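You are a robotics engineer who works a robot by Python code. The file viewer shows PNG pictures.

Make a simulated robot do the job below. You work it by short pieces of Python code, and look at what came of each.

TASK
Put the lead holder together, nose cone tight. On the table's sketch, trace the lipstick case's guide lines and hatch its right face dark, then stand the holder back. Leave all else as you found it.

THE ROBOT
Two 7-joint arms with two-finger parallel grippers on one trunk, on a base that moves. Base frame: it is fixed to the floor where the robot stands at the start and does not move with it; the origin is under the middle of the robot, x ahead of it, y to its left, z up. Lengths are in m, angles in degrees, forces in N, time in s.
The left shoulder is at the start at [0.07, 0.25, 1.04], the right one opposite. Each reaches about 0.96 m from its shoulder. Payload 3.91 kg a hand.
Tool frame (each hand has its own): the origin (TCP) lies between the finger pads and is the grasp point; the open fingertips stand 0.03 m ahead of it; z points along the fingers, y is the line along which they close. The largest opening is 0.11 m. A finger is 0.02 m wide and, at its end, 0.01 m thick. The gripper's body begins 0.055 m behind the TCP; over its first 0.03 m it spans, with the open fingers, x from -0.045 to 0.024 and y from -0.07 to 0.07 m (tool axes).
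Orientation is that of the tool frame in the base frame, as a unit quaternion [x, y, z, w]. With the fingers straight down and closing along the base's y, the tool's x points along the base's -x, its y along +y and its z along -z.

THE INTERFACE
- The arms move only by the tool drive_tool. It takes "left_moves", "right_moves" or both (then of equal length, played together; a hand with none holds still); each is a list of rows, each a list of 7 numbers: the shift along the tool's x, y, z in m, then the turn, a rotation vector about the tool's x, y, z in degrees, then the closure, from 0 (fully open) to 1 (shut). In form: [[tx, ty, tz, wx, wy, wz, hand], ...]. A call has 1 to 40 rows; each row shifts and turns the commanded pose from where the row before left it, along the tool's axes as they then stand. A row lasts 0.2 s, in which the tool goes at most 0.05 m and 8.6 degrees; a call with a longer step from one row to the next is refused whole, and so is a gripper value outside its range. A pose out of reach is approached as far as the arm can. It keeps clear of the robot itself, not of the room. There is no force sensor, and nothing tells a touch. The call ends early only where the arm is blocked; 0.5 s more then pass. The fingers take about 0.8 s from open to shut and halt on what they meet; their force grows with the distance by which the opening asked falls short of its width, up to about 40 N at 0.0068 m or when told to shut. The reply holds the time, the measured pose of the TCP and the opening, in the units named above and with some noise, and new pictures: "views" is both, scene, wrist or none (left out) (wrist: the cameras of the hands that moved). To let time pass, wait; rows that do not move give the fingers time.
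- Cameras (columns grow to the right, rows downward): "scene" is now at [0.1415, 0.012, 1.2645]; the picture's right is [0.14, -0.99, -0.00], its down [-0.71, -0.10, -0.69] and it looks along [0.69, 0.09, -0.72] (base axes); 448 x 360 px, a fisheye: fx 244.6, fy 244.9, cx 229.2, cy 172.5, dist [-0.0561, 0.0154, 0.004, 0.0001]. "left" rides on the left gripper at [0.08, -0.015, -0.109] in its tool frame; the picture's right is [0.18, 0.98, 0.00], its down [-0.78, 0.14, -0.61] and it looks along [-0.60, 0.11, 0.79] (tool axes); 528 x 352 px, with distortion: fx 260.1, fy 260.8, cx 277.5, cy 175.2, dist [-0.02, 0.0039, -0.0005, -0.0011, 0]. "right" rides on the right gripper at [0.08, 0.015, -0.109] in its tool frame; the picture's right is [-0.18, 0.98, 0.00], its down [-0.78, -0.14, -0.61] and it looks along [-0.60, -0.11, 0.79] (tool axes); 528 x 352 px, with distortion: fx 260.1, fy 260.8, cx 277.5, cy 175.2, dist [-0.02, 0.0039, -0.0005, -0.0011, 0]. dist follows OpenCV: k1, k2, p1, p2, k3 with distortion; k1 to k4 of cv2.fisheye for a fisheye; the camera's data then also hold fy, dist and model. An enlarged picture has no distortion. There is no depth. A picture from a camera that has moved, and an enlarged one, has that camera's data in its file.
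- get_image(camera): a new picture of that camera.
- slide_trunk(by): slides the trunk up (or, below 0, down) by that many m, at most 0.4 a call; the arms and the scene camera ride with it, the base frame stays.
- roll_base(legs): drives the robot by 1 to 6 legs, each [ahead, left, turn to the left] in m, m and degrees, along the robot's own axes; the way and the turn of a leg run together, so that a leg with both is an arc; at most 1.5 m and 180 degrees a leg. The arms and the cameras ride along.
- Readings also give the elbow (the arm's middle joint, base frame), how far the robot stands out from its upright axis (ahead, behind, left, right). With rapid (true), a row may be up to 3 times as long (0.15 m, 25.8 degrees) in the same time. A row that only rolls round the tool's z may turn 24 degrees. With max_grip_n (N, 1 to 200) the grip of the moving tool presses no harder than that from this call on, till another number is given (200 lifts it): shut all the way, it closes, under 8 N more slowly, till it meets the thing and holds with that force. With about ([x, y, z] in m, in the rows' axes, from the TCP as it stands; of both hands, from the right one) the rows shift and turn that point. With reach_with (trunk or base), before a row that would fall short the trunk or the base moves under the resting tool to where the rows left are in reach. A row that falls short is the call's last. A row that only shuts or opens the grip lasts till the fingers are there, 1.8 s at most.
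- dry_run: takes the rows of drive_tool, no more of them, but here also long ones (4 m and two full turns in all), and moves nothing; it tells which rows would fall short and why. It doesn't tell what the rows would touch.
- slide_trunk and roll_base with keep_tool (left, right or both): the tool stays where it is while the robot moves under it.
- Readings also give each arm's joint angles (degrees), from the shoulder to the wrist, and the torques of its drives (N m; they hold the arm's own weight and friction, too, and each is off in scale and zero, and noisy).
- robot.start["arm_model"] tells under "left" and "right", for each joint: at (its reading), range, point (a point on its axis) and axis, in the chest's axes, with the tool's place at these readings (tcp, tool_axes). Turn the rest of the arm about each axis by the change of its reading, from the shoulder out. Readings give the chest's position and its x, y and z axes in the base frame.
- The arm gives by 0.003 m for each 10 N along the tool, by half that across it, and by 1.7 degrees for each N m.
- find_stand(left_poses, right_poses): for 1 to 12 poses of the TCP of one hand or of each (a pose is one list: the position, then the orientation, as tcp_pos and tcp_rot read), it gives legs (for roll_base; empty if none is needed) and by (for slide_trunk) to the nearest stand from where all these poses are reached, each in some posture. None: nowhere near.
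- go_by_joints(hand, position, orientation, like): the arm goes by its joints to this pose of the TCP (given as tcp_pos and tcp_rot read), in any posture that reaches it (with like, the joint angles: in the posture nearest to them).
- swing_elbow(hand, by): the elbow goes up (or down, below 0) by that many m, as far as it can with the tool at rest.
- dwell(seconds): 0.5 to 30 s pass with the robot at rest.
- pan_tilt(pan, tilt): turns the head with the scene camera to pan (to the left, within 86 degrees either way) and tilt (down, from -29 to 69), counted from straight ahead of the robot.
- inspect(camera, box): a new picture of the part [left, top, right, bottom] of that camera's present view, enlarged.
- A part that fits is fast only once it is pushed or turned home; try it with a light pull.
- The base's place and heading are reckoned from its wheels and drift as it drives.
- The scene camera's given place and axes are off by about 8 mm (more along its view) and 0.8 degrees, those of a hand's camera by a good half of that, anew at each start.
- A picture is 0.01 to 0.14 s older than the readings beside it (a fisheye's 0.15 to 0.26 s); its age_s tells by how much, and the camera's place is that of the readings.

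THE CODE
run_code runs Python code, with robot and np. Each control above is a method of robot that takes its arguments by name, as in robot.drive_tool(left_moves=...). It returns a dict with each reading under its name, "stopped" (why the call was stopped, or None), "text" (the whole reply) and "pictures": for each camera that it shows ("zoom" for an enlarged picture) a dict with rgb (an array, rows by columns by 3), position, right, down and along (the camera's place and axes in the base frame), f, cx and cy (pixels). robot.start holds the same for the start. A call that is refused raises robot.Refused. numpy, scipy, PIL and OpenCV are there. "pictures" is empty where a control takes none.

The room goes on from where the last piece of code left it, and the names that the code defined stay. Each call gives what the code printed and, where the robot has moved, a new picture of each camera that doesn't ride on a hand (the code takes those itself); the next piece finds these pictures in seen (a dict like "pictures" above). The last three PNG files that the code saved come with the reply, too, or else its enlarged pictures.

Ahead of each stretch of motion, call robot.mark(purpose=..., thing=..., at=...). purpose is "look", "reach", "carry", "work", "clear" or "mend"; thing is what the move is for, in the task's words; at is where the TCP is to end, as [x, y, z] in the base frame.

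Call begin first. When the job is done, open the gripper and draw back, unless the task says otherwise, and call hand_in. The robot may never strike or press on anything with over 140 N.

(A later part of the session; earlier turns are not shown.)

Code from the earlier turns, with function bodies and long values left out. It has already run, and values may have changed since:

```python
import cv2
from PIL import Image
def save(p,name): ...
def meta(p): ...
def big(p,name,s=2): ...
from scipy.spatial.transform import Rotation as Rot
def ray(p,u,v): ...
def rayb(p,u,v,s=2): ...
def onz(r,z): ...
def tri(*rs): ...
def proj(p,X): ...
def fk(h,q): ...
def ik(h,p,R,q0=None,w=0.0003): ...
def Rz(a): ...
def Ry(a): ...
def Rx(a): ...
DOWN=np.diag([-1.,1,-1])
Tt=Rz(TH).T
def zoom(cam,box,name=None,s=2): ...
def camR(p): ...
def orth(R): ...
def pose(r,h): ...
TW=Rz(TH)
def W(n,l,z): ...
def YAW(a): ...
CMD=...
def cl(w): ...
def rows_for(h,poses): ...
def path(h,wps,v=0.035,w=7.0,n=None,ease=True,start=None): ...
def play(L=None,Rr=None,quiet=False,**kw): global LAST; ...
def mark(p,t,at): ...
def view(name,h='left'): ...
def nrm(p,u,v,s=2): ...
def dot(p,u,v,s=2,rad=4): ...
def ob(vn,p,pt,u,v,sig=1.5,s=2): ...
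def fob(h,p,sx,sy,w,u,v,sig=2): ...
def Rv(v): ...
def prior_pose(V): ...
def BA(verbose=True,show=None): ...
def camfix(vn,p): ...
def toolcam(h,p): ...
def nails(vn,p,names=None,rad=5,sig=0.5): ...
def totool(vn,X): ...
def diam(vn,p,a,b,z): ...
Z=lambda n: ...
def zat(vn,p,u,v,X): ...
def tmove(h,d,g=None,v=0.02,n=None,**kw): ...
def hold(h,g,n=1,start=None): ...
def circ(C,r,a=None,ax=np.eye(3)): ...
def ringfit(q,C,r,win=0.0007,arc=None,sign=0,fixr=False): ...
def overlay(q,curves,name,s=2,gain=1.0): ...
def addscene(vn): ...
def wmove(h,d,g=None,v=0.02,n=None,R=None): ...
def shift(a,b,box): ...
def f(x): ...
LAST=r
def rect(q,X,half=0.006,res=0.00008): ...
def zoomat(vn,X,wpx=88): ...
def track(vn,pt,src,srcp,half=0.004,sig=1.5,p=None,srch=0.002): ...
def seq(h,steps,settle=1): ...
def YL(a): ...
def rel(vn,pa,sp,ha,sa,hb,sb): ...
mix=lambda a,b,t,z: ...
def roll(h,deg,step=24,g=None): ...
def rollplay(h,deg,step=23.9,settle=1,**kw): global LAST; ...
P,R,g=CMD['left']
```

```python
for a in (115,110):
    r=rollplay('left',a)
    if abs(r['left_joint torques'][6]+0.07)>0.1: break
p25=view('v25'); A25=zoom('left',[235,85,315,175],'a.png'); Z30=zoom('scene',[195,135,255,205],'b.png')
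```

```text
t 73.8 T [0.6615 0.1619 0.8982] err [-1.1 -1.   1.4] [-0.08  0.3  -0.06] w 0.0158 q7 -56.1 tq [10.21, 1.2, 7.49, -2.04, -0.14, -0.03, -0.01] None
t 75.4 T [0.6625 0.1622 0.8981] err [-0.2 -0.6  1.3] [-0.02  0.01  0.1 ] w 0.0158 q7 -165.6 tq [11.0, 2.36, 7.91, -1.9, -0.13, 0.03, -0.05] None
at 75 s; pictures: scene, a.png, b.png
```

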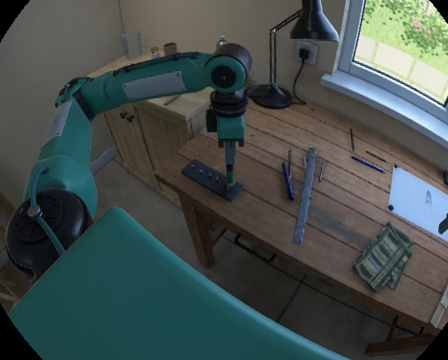

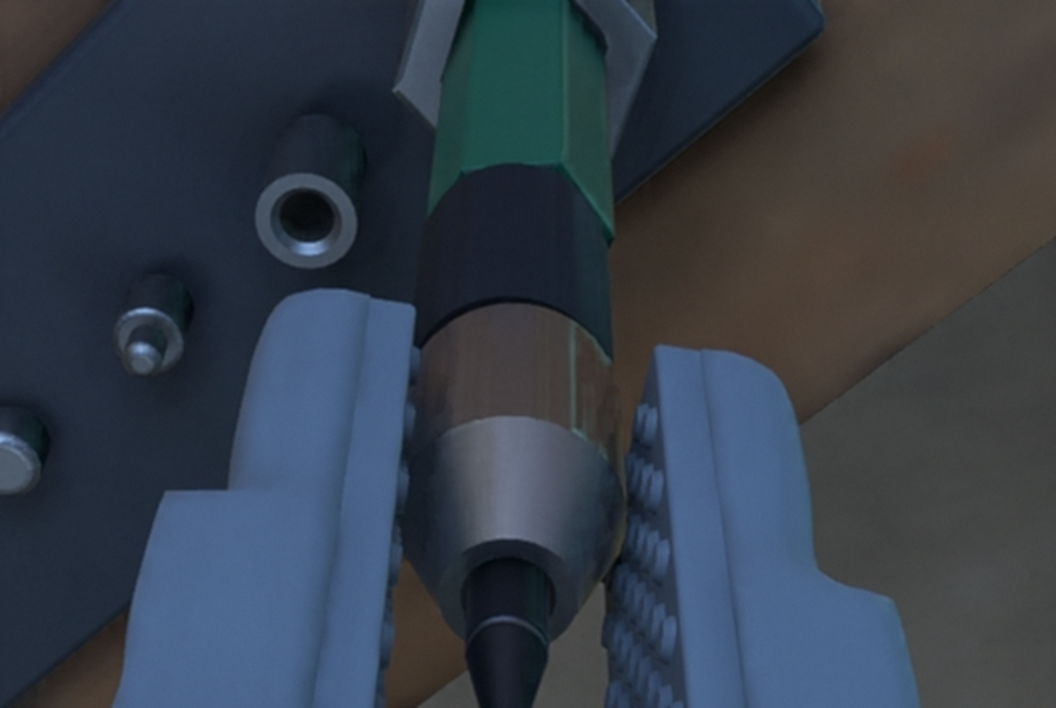

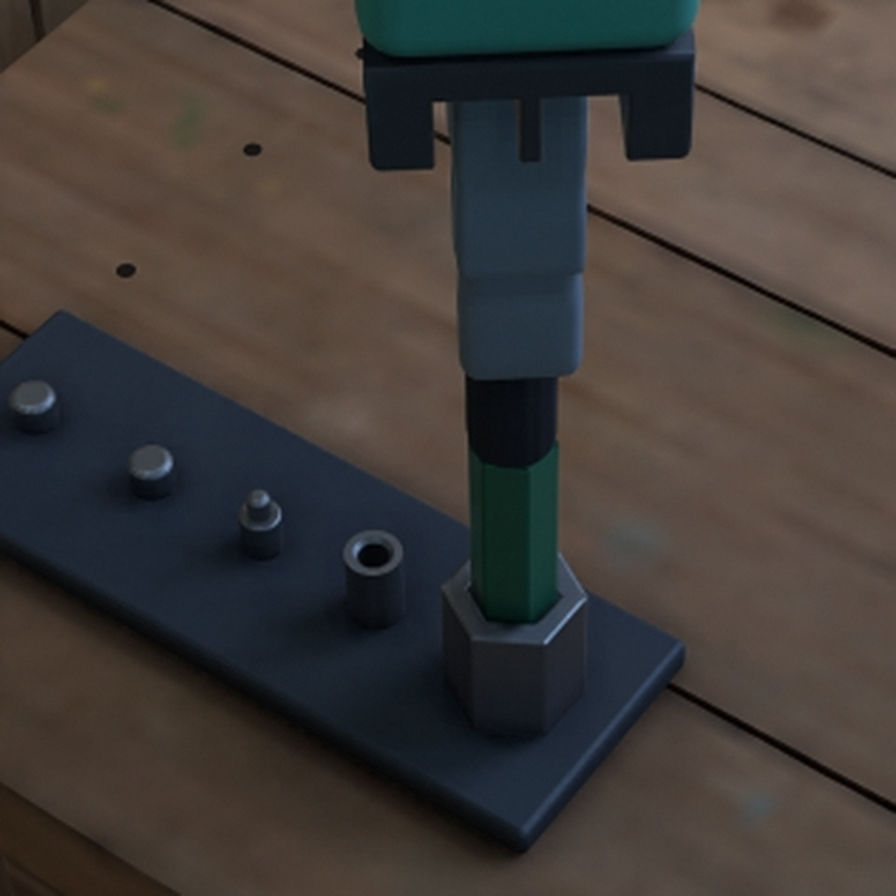

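```python
play(seq('left',[([0,0,0],1,cl(0.025))],0),quiet=True)
play(seq('left',[(TW@np.array([0,0.0002,-0.003]),1,cl(0.025))],0),quiet=True)
rollplay('left',-328,settle=0)
play(hold('left',1.0),max_grip_n=14)
p26=view('v26'); A26=zoom('left',[235,85,315,185],'a.png')
play(seq('left',[([0,0,-0.0006],1,None)],0),quiet=True)
for a in (95,95,70,67):
    r=rollplay('left',a)
    if abs(r['left_joint torques'][6]+0.06)>0.1: break
p27=view('v27'); A27=zoom('left',[235,85,315,185],'b.png'); Z31=zoom('scene',[195,135,255,205],'c.png')
```

```text
t 80.3 T [0.6627 0.163  0.895 ] err [0.  0.  1.2] [-0.08  0.16  0.55] w 0.0247 q7 162.6 tq [10.45, 2.02, 8.15, -1.72, -0.08, -0.14, -0.11] None
left t 81.6 T [0.6623 0.1627 0.8953] err mm [-0.4 -0.3  1.5] deg [0.18 0.14 0.07] w 0.0162 q [82.3, 64.0, -72.9, 129.7, 93.4, -99.9, 162.2] tq [11.26, 1.87, 8.44, -1.55, -0.44, -0.03, -0.03]
t 83.2 T [0.6626 0.1631 0.8948] err [-0.1  0.1  1.6] [-0.19  0.16 -0.12] w 0.0161 q7 66.8 tq [10.06, 2.01, 7.38, -1.76, -0.08, 0.04, -0.08] None
t 84.5 T [0.6627 0.1629 0.8946] err [ 0.1 -0.1  1.4] [-0.17  0.08  0.04] w 0.016 q7 -28.0 tq [10.92, 2.45, 8.37, -0.88, -0.39, 0.02, -0.03] None
t 85.8 T [0.6623 0.1629 0.8944] err [-0.3 -0.1  1.2] [ 0.06  0.2  -0.02] w 0.016 q7 -98.1 tq [10.58, 2.54, 8.03, -1.03, -0.14, -0.11, -0.03] None
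t 86.9 T [0.6626 0.1622 0.8941] err [-0.1 -0.9  0.9] [-0.13  0.04 -0.07] w 0.016 q7 -165.3 tq [10.33, 2.91, 8.74, -0.63, -0.15, 0.13, -0.07] None
at 87 s; pictures: scene, a.png, b.png, c.png
```

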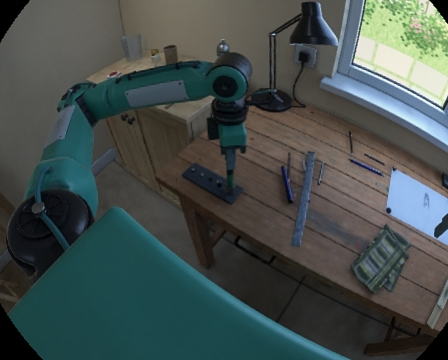

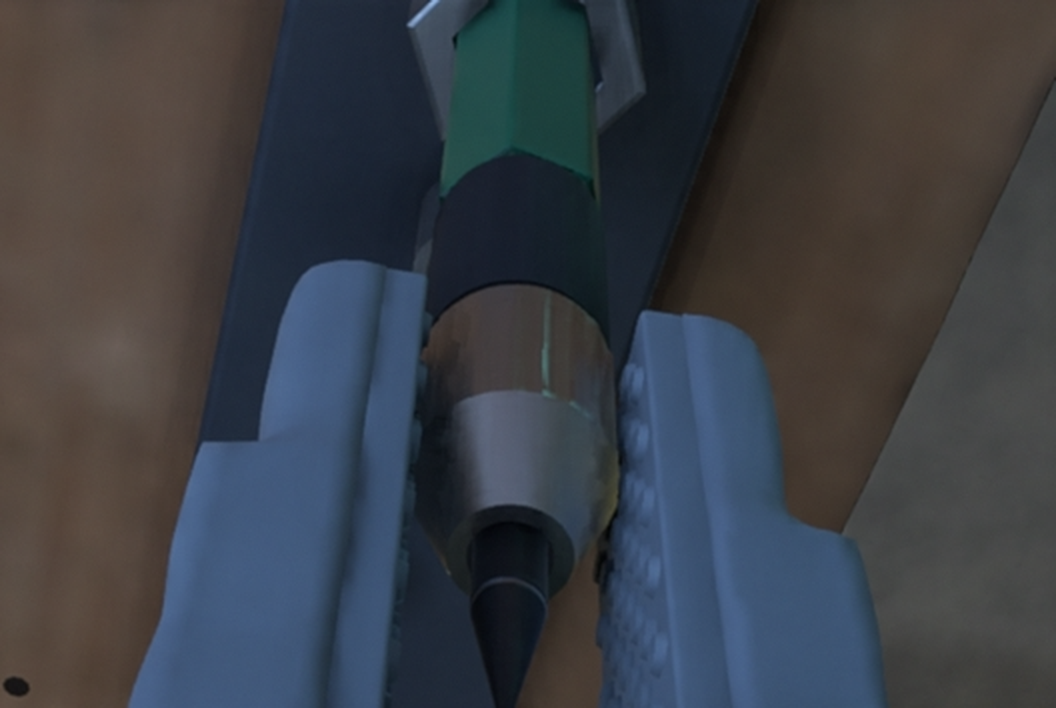

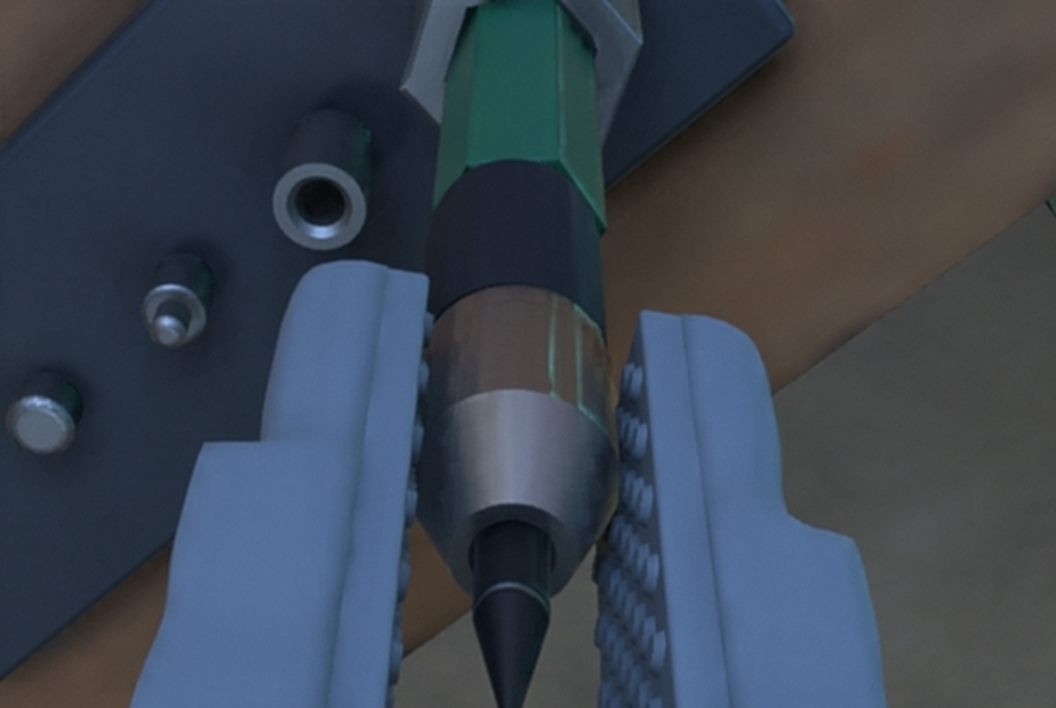

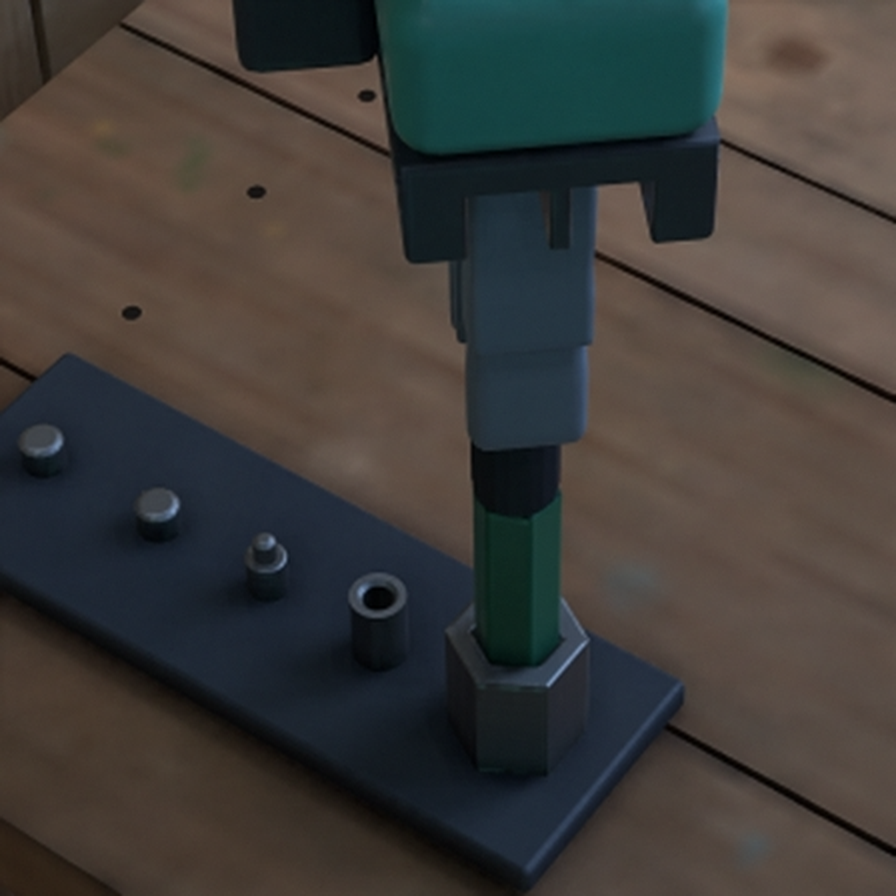

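```python
print(LAST['chest position'])
play(seq('left',[([0,0,0],1,cl(0.025))],0),quiet=True)
rollplay('left',-327,settle=0)
play(hold('left',1.0),max_grip_n=18)
p28=view('v28'); A28=zoom('left',[235,85,315,185],'a.png')
play(seq('left',[([0,0,-0.0005],1,None)],0),quiet=True)
done=0
for a in (70,70,70,70,47):
    r=rollplay('left',a); done+=a
    if abs(r['left_joint torques'][6]+0.06)>0.09: break
p29=view('v29'); A29=zoom('left',[235,85,315,185],'b.png'); Z32=zoom('scene',[195,135,255,210],'c.png')
```

```text
[0.1752, -0.1914, 1.057]
t 90.7 T [0.6635 0.1643 0.8938] err [0.9 1.3 0.6] [0.02 0.1  0.55] w 0.0247 q7 162.0 tq [10.89, 3.52, 8.04, -0.83, -0.27, -0.12, -0.07] None
left t 91.6 T [0.6634 0.1638 0.8933] err mm [0.7 0.8 0.1] deg [-0.12  0.31  0.23] w 0.0153 q [73.9, 63.3, -66.4, 129.8, 90.0, -101.4, 161.8] tq [10.19, 4.0, 8.5, -0.12, -0.16, -0.07, -0.06]
t 93.1 T [0.6607 0.163  0.8927] err [-2.  0.  0.] [0.03 0.04 0.3 ] w 0.0153 q7 92.1 tq [10.86, 2.82, 8.0, -0.89, 0.11, -0.03, -0.12] None
t 94.2 T [0.6606 0.1628 0.8926] err [-2.  -0.2 -0.1] [0.03 0.11 0.21] w 0.0153 q7 22.1 tq [10.13, 3.98, 8.53, -0.17, -0.19, -0.19, -0.06] None
t 95.3 T [0.662  0.1636 0.8941] err [-0.7  0.6  1.4] [-0.07  0.29  0.22] w 0.0153 q7 -48.2 tq [11.42, 3.73, 8.17, -1.09, -0.42, -0.09, -0.07] None
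t 96.3 T [0.6623 0.1633 0.8939] err [-0.4  0.3  1.2] [-0.01  0.43  0.23] w 0.0153 q7 -118.1 tq [10.55, 3.7, 8.57, -0.87, -0.75, 0.05, -0.02] None
t 97.2 T [0.6619 0.1633 0.8938] err [-0.8  0.2  1.1] [-0.07  0.26  0.41] w 0.0153 q7 -164.9 tq [11.19, 3.22, 8.24, -0.65, -0.11, 0.02, -0.03] None
at 97 s; pictures: scene, a.png, b.png, c.png
```

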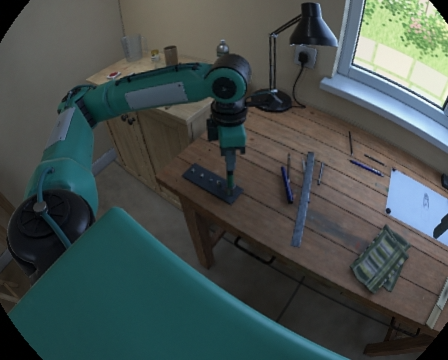

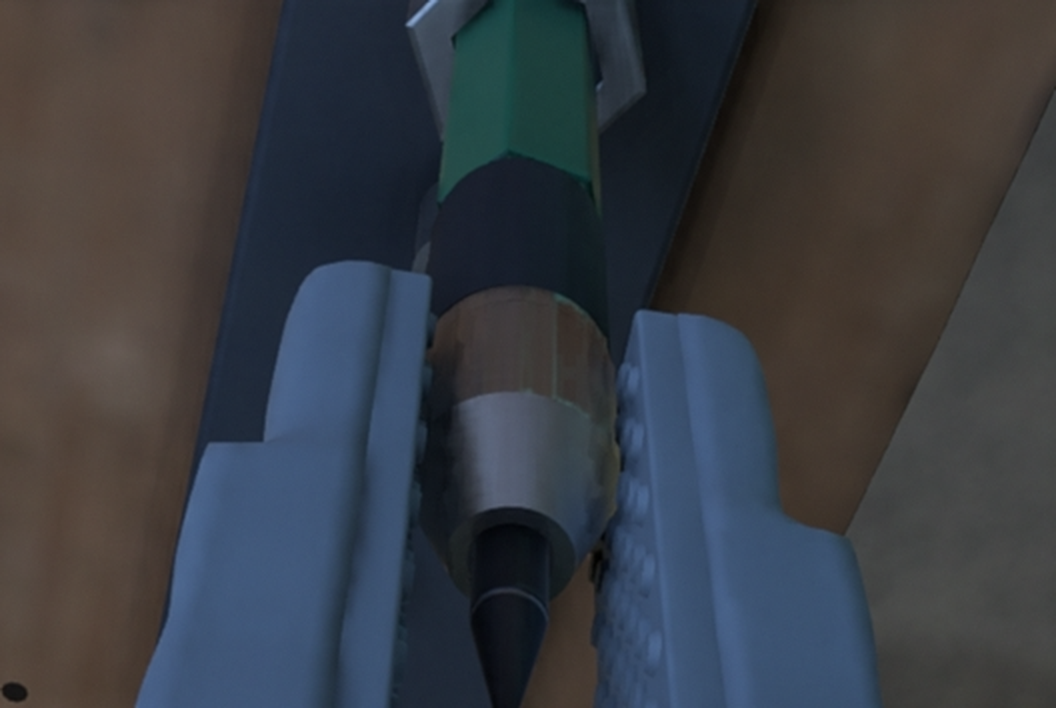

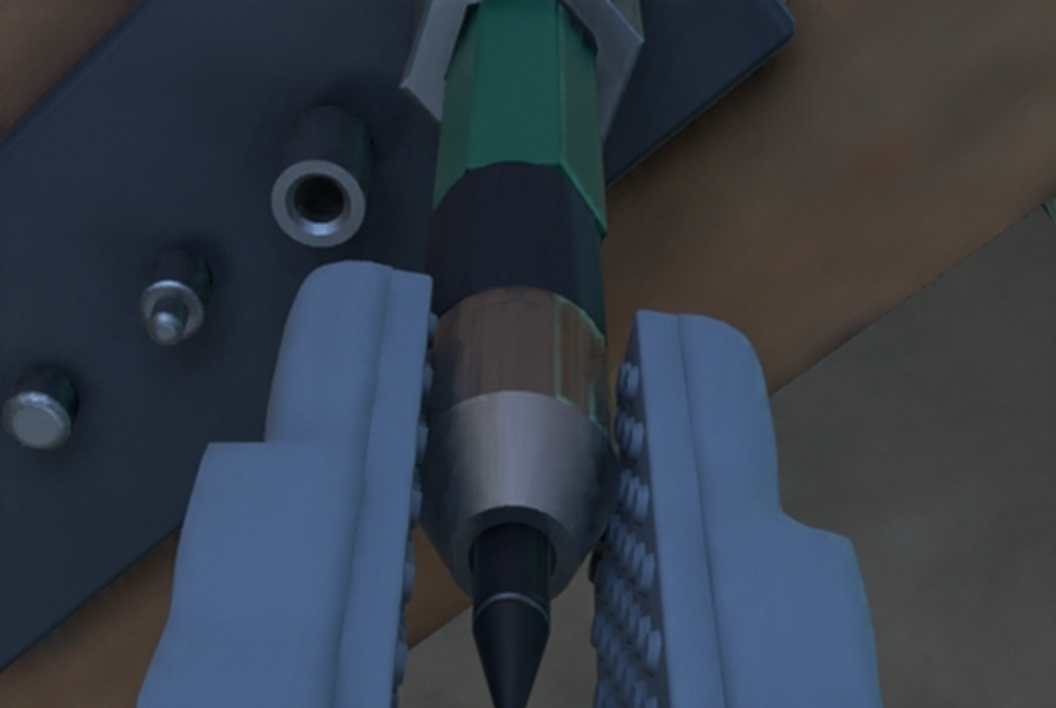

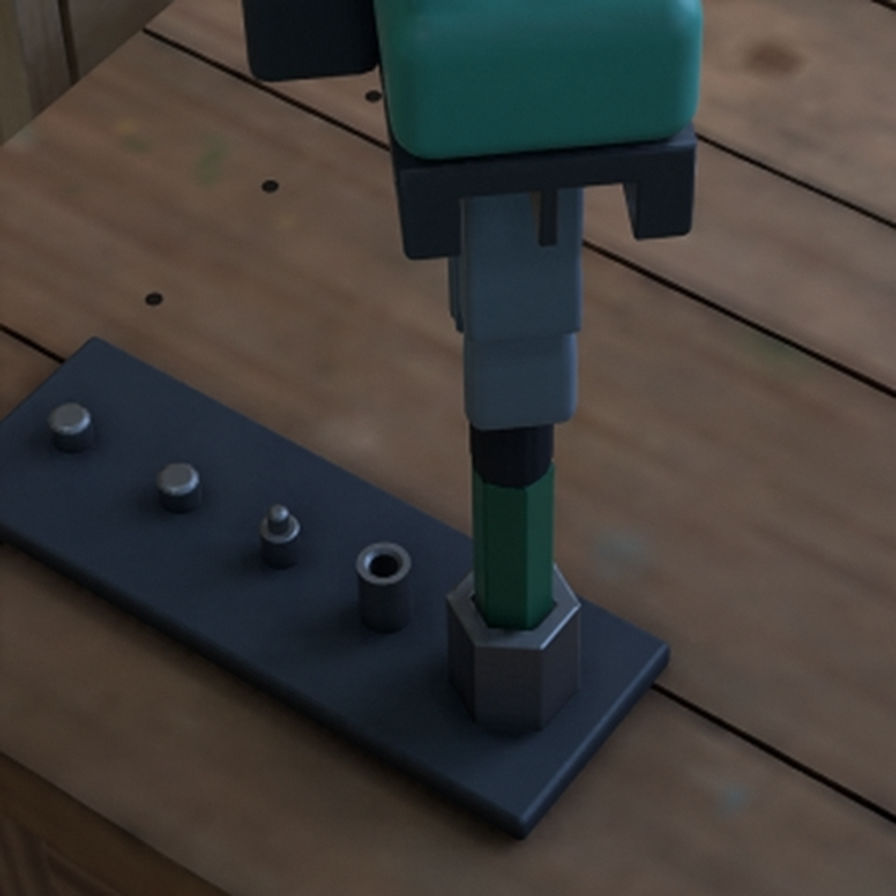

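```python
play(seq('left',[([0,0,-0.0006],1,1.0),([0,0,0],1,cl(0.025))],0),quiet=True)
rollplay('left',-326,settle=0)
play(hold('left',1.0),max_grip_n=18)
p30=view('v30'); A30=zoom('left',[235,85,315,185],'a.png')
play(seq('left',[([0,0,-0.0006],1,None)],0),quiet=True)
done=0
for a in (47,47,47,47,47,47,44):
    r=rollplay('left',a); done+=a
    if abs(r['left_joint torques'][6]+0.06)>0.09: break
p31=view('v31'); A31=zoom('left',[235,85,315,185],'b.png'); Z33=zoom('scene',[195,135,255,210],'c.png')
```

```text
t 101.3 T [0.6624 0.1626 0.8933] err [-0.2 -0.4  1.2] [0.1  0.45 0.33] w 0.0252 q7 161.1 tq [10.02, 4.08, 8.42, -0.53, -0.09, -0.03, -0.1] None
left t 102.5 T [0.6622 0.1627 0.893 ] err mm [-0.5 -0.3  0.9] deg [-0.08  0.16  0.49] w 0.0159 q [72.4, 63.2, -64.5, 129.9, 89.9, -102.2, 161.0] tq [10.25, 4.29, 8.39, -0.11, -0.18, -0.04, -0.05]
t 103.7 T [0.6621 0.1625 0.8925] err [-0.5 -0.5  1. ] [0.04 0.13 0.37] w 0.0153 q7 114.0 tq [10.25, 3.89, 7.08, -1.22, -0.42, -0.1, -0.08] None
t 104.4 T [0.6628 0.1624 0.8933] err [ 0.2 -0.6  1.8] [-0.46  0.34  0.47] w 0.0153 q7 66.7 tq [9.43, 3.88, 7.3, -1.23, -0.31, -0.31, -0.14] None
t 105.2 T [0.6624 0.1623 0.8931] err [-0.2 -0.7  1.6] [-0.18  0.28  0.62] w 0.0159 q7 20.2 tq [9.83, 3.85, 7.72, -0.5, -0.16, -0.07, -0.19] None
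at 105 s; pictures: scene, a.png, b.png, c.png
```

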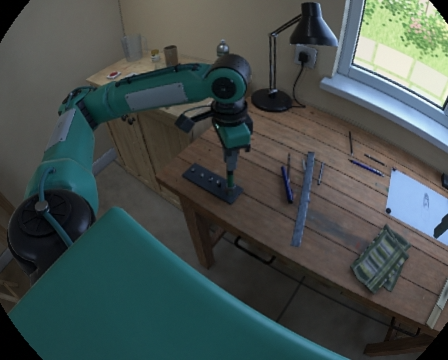

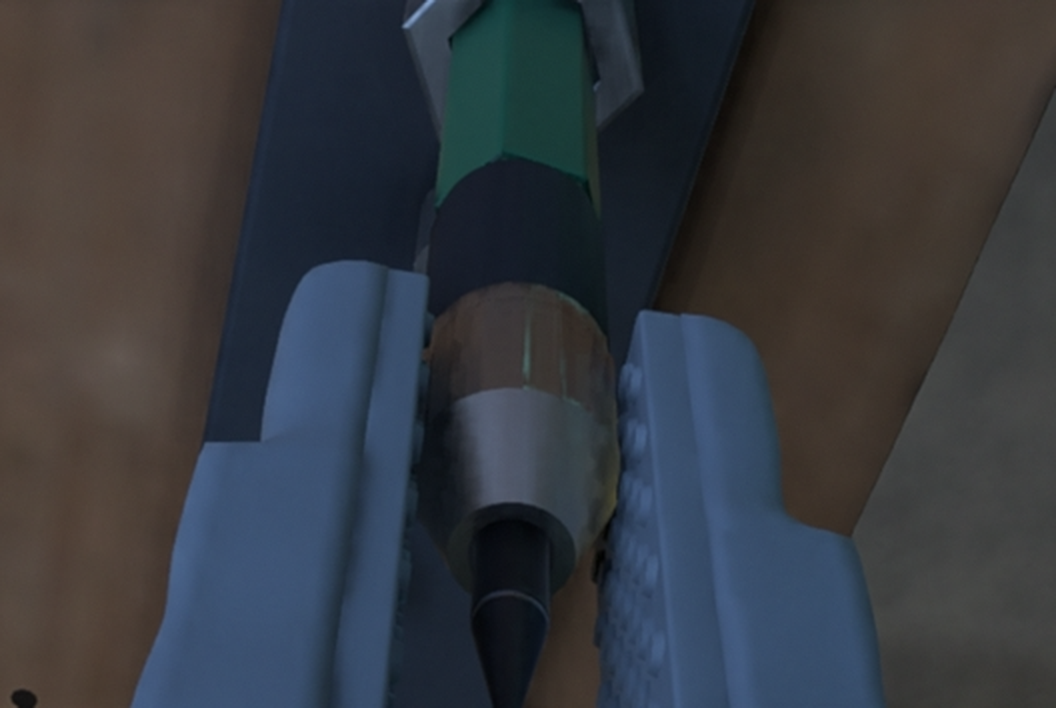

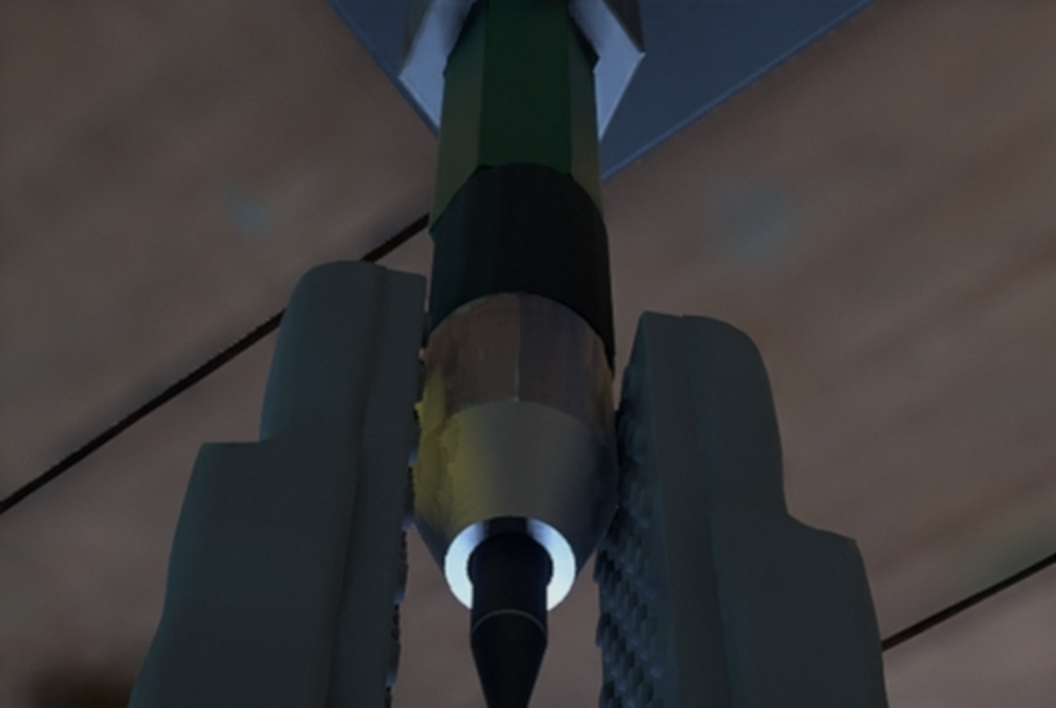

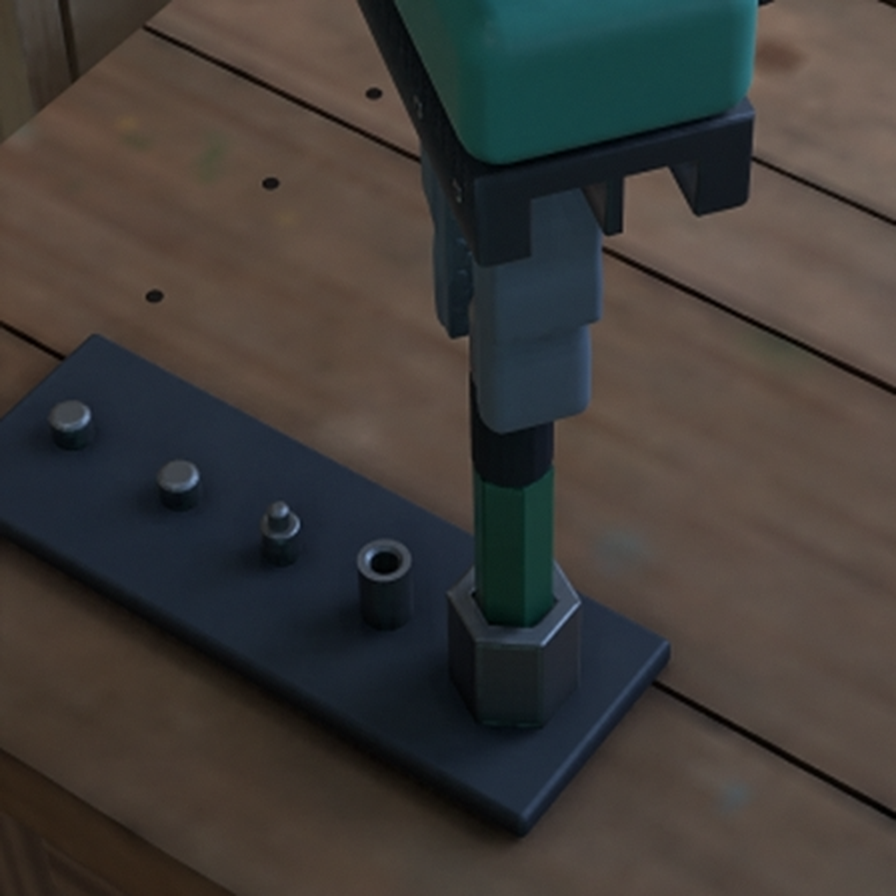

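```python
play(hold('left',1.0),max_grip_n=36)
for a in (12,12,12):
    r=rollplay('left',a)
    z=zoom('scene',[195,135,255,210]); print(shift(Z33,z,(40,390,300,570)),shift(Z33,z,(120,160,300,320)))
    if abs(r['left_joint torques'][6]+0.06)>0.25: break
p32=view('v32'); A32=zoom('left',[235,85,315,185],'b.png'); Z34=zoom('scene',[195,135,255,210],'c.png')
```

```text
left t 105.7 T [0.6625 0.1622 0.8931] err mm [-0.2 -0.8  1.6] deg [-0.06  0.25  0.72] w 0.0157 q [71.2, 63.0, -63.4, 130.0, 89.4, -102.5, 20.3] tq [10.55, 3.59, 8.17, -0.43, 0.02, 0.04, -0.13]
t 106.4 T [0.6627 0.1622 0.8931] err [ 0.  -0.8  1.6] [-0.01  0.12  0.53] w 0.0156 q7 8.3 tq [9.67, 3.1, 7.76, -0.2, -0.24, 0.28, -0.2] None
(array([ 0.1379, -5.1186], dtype=float32), 0.991) (array([ 0.1109, -5.0596], dtype=float32), 0.982)
t 106.9 T [0.6627 0.1624 0.893 ] err [ 0.1 -0.6  1.5] [0.   0.24 0.76] w 0.0156 q7 -3.6 tq [9.75, 3.24, 7.8, -0.09, -0.06, 0.16, -0.16] None
(array([-0.3249, -6.0558], dtype=float32), 0.991) (array([-0.3244, -5.965 ], dtype=float32), 0.98)
t 107.4 T [0.663  0.1622 0.8931] err [ 0.3 -0.8  1.6] [-0.18  0.21  0.68] w 0.0157 q7 -15.6 tq [10.35, 2.8, 8.09, 0.01, -0.13, 0.1, -0.18] None
(array([ 1.9819, -7.9099], dtype=float32), 0.991) (array([-1.7458, -5.6415], dtype=float32), 0.386)
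at 107 s; pictures: scene, b.png, c.png
```

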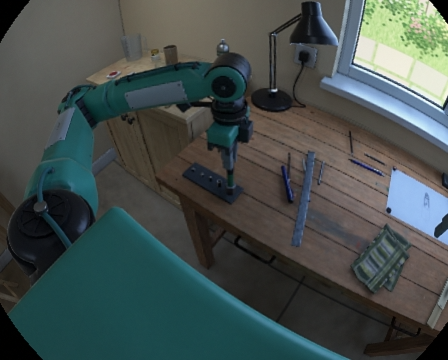

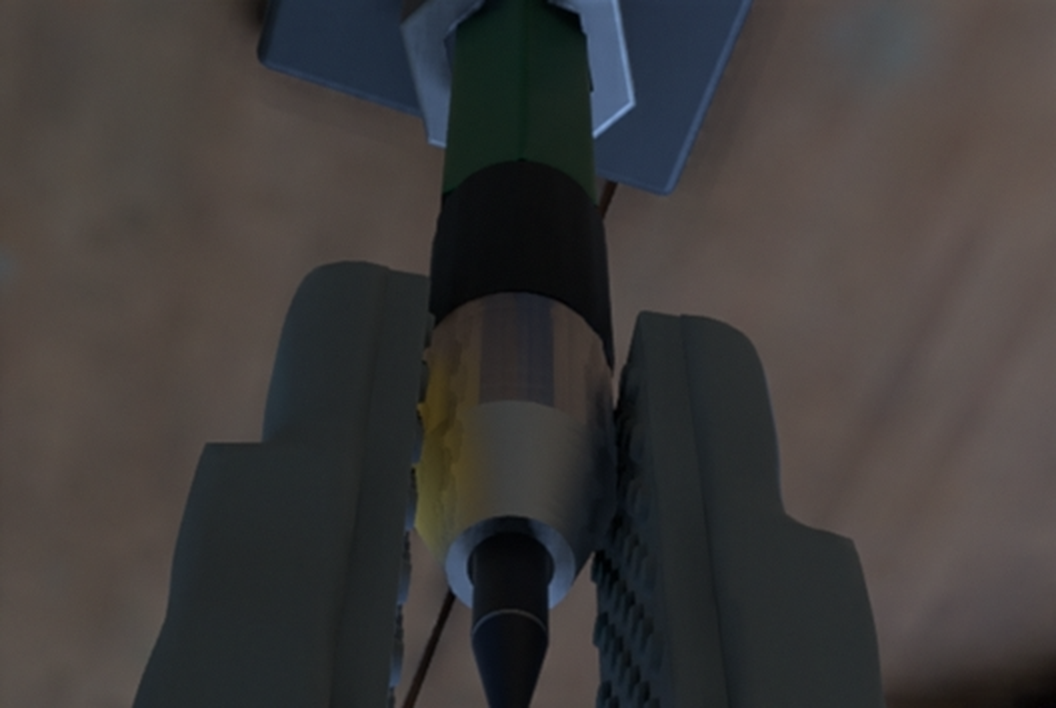

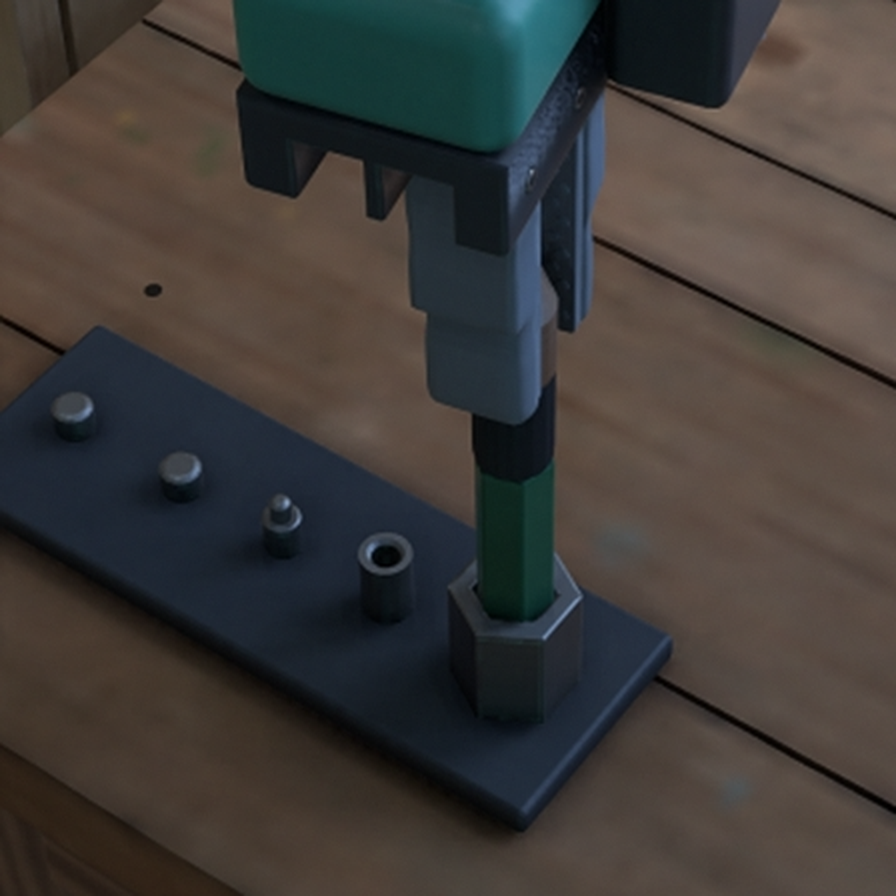

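```python
for nm,b in dict(nail=(130,275,180,318),post3=(45,395,100,452),post2=(152,455,208,515),cup=(355,535,415,632),corner=(610,610,690,700),front=(480,790,570,850),blue=(700,770,770,820)).items(): print(nm,shift(Z33,Z34,b))
im=np.hstack([cv2.resize(np.clip(255*(a['rgb'][125:275,195:325]/255.)**0.55,0,255).astype(np.uint8),None,fx=4,fy=4,interpolation=cv2.INTER_CUBIC) for a in (A31,A32)]); Image.fromarray(im).save('a.png')
```

```text
nail (array([-1.3292, -6.1354], dtype=float32), 0.989)
post3 (array([ 2.1495, -8.3455], dtype=float32), 0.99)
post2 (array([ 2.0335, -8.1145], dtype=float32), 0.995)
cup (array([ 1.3806, -6.672 ], dtype=float32), 0.987)
corner (array([ 1.661 , -4.8936], dtype=float32), 0.993)
front (array([ 0.0062, -5.2061], dtype=float32), 0.995)
blue (array([ 0.5101, -5.8174], dtype=float32), 0.965)
at 107 s; pictures: a.png
```

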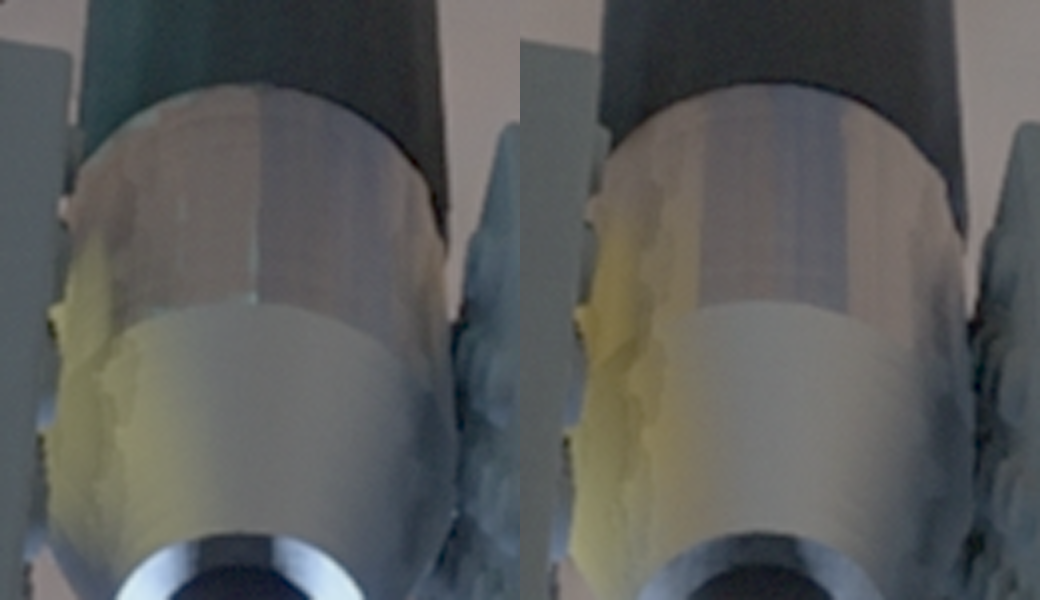

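```python
def edgepic(): 
    ps=[zoom('left',[245,115,305,160]) for _ in range(4)]; p=dict(ps[0]); p['rgb']=np.mean([q['rgb'] for q in ps],0).astype(np.uint8); return p
def scenepic(box,n=4):
    ps=[zoom('scene',box) for _ in range(n)]; p=dict(ps[0]); p['rgb']=np.mean([q['rgb'] for q in ps],0).astype(np.uint8); return p
play(seq('left',[([0,0,-0.003],2,1.0)],0),max_grip_n=200)
E=[edgepic()];Sx=[scenepic([218,142,244,176])]
for a in (9,9):
    r=rollplay('left',a,step=5,settle=1); E.append(edgepic()); Sx.append(scenepic([218,142,244,176]))
    z=zoom('scene',[195,135,255,210]); print(shift(Z34,z,(45,385,100,445))[0]-shift(Z34,z,(130,270,180,312))[0])
en=lambda a:np.clip(255*(a/255.)**0.55,0,255).astype(np.uint8)
Image.fromarray(np.hstack([cv2.resize(en(e['rgb'][:,150:380]),None,fx=2,fy=2,interpolation=cv2.INTER_CUBIC) for e in E])).save('a.png')
Image.fromarray(np.hstack([cv2.resize(en(e['rgb'][100:400,130:330]),None,fx=2,fy=2,interpolation=cv2.INTER_CUBIC) for e in Sx])).save('b.png')
```

```text
left t 108.0 T [0.6629 0.1621 0.893 ] err mm [ 0.3 -1.   4.5] deg [-0.12  0.31  0.59] w 0.0157 q [72.5, 63.1, -64.5, 129.8, 89.9, -102.1, -15.8] tq [8.2, 2.58, 6.12, -0.53, -0.13, 0.21, -0.22]
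t 108.7 T [0.6616 0.1624 0.8919] err [-1.  -0.6  3.4] [-0.16  0.07  0.76] w 0.0154 q7 -24.7 tq [9.02, 3.46, 6.19, -0.52, -0.62, -0.23, -0.19] None
[ 0.6825 -0.4019]
t 109.5 T [0.6616 0.1626 0.8915] err [-1.1 -0.4  3. ] [-0.18 -0.07  0.32] w 0.0156 q7 -34.1 tq [8.44, 4.02, 6.49, -0.04, 0.17, -0.19, -0.13] None
[ 0.646  -0.3945]
at 109 s; pictures: scene, a.png, b.png
```

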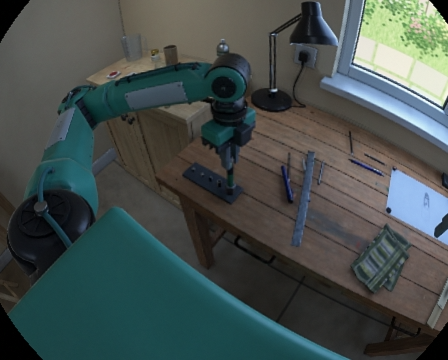

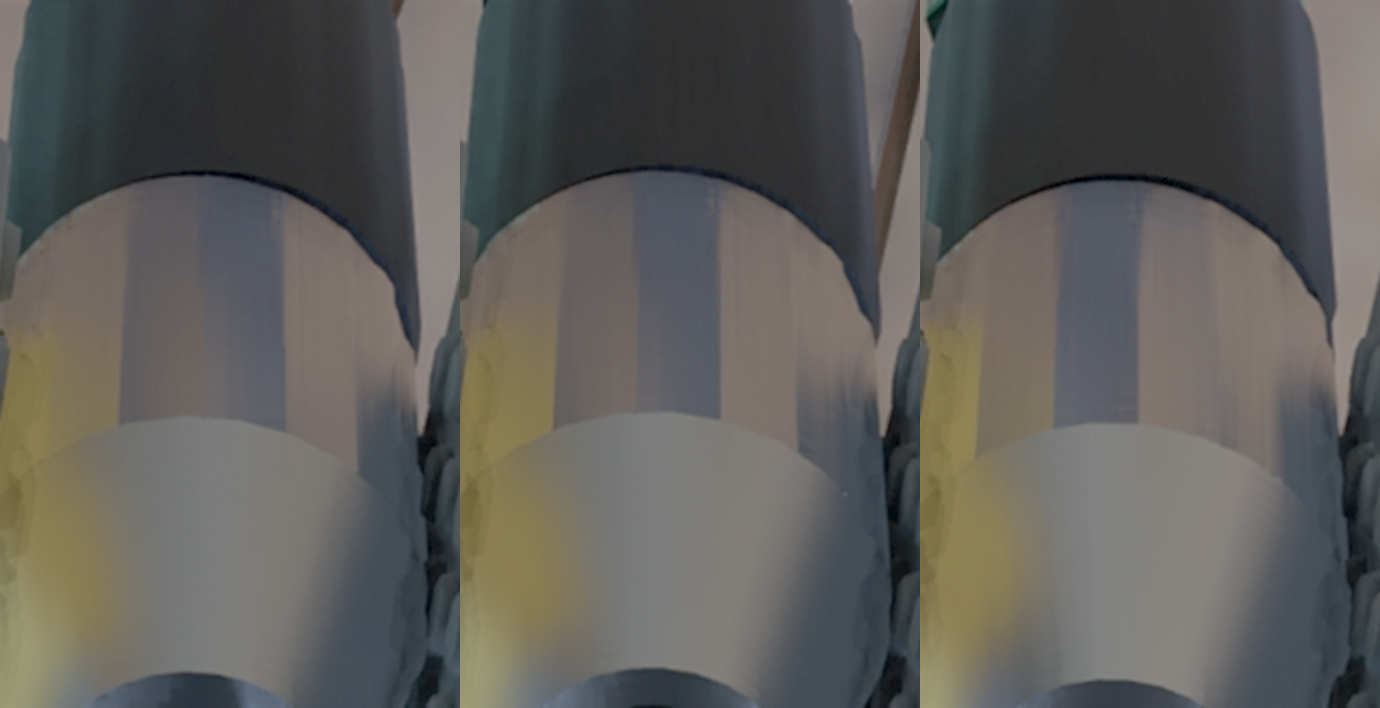

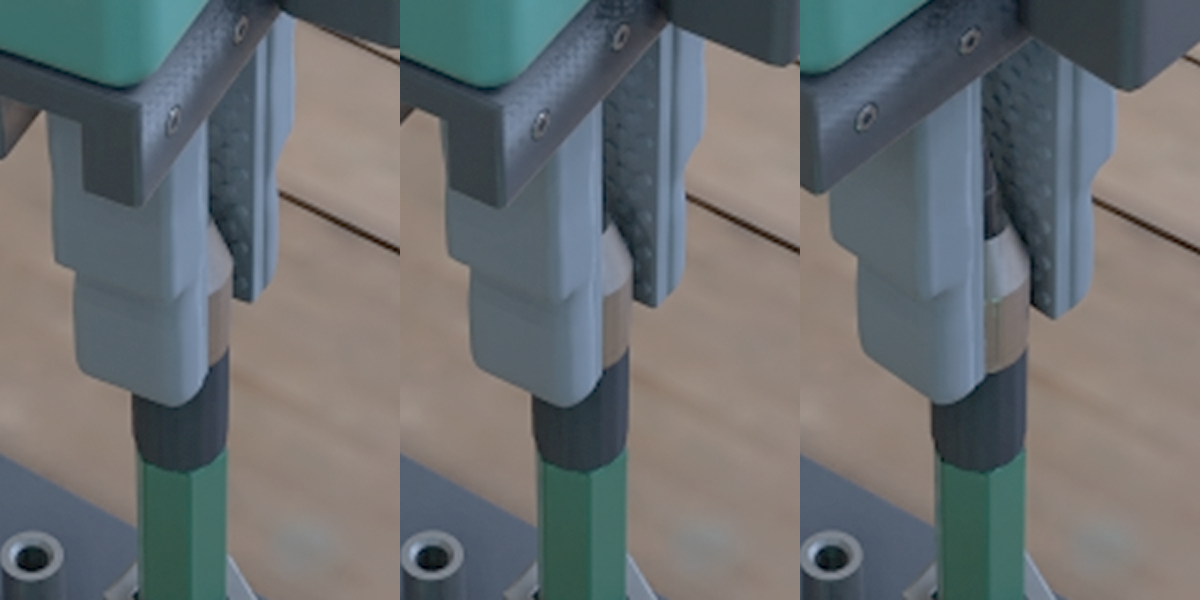

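```python
p33=view('v33'); A33=zoom('left',[230,55,320,135],'a.png'); A33b=zoom('left',[235,115,315,200],'b.png'); big(p33,'c.png')
def yawof(R): x=Tt@R[:,0]; return np.degrees(np.arctan2(x[1],x[0]))
print(yawof(CMD['left'][1]),Tt@CMD['left'][0],LAST['chest position'])
```

```text
80.99988607722237 [0.6627 0.163  0.8885] [0.1764, -0.1916, 1.0536]
at 109 s; pictures: a.png, b.png, c.png
```

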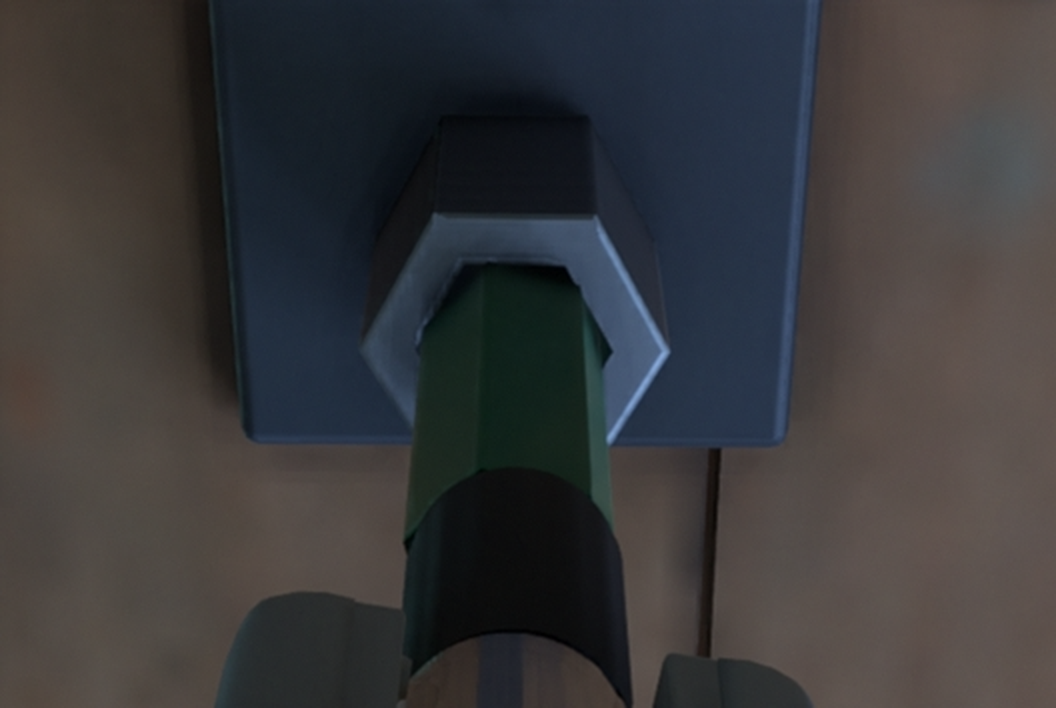

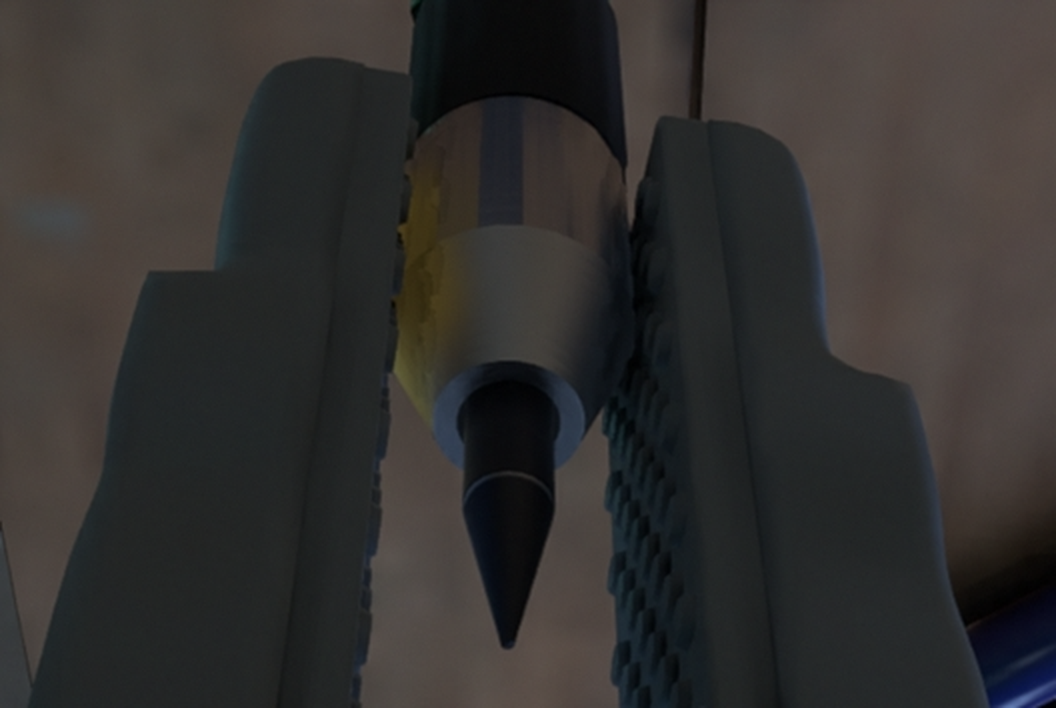

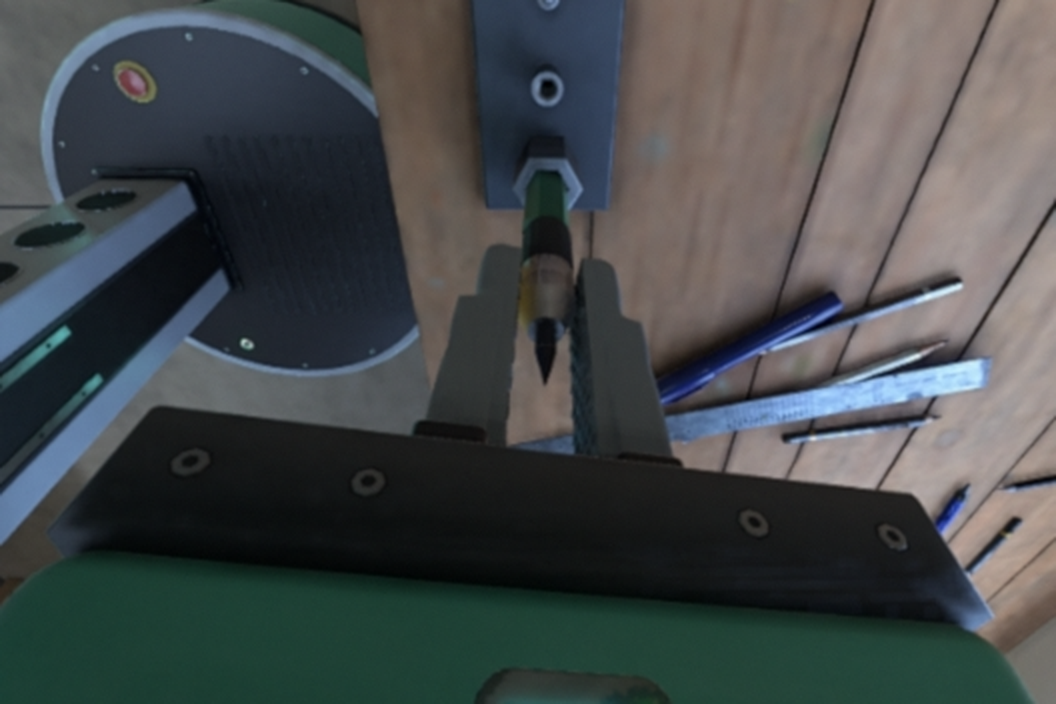

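```python
qt=toolcam('left',A33); qb=toolcam('left',A33b)
cs_=np.array([onz(rayb(qt,*uv),0.0595) for uv in[(404,543),(480,470),(590,498)]]); print(cs_*1000)
e=cs_[2]-cs_[1]; e2=cs_[1]-cs_[0]; print('flat normals',np.degrees(np.arctan2(-e[0],e[1])),np.degrees(np.arctan2(-e2[0],e2[1])),np.linalg.norm(e),np.linalg.norm(e2))
C,r_,ok=ringfit(qb,onz(rayb(qb,508,422),0.0068),0.0048,win=0.0004); print('cone top',C*1000,r_,ok)
print('socket',[(onz(rayb(qt,*uv),0.105)*1000).round(1) for uv in[(361,349),(433,213),(597,215),(670,351)]])
def TR(R): return TW@R
HL=TR(Rx(-90)@DOWN); HR=TR(Rx(90)@Rz(0)@DOWN)
for sgn in(1,-1):
    Rr=HR@Rz(sgn*30); print(sgn,Tt@Rr[:,0],ik('right',np.array([0.68,-0.2,0.97])-np.array([0.232,-0.118,1.054]),Tt@Rr))
print(ik('left',np.array([0.68,-0.02,0.97])-np.array([0.232,-0.118,1.054]),Tt@HL))
print(Tt@np.array(LAST['chest position']),Tt@np.array(LAST['right_tcp_pos']),Tt@CMD['right'][0],LAST['right_tcp_rot'])
```

```text
[[ 0.3849 -8.7983 59.5   ]
 [ 7.2938 -3.9866 59.5   ]
 [ 6.552   4.6063 59.5   ]]
flat normals 4.9339601284842685 -55.1449051648532 0.00862491604552148 0.00841934643582514
cone top [-1.1154  0.1265  6.8   ] 0.004810787830863068 0.71
socket [array([ -2.8, -14.6, 105. ]), array([ 10.7,  -9.8, 105. ]), array([ 13.2,   4.7, 105. ]), array([  2.1,  13.8, 105. ])]
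1 [-0.866  0.     0.5  ] (array([  27.,   41.,  -26.,  125.,  -63.,   50., -107.]), np.float64(0.0), array([ 0.2238, -0.5046, -0.2656]))
-1 [-0.866 -0.    -0.5  ] (array([  21.,   28.,  -14.,  125.,  -73.,   63., -161.]), np.float64(0.0), array([ 0.2151, -0.4324, -0.3235]))
(array([ 21.,  32., -15., 125., 111., -61.,  47.]), np.float64(0.0), array([ 0.2091,  0.459 , -0.3097]))
[ 0.2319 -0.1185  1.0536] [ 0.67   -0.3538  0.9973] [ 0.67   -0.3548  0.9968] [0.174, 0.985, 0.0, 0.0]
at 109 s; pictures: none, as the robot has not moved
```

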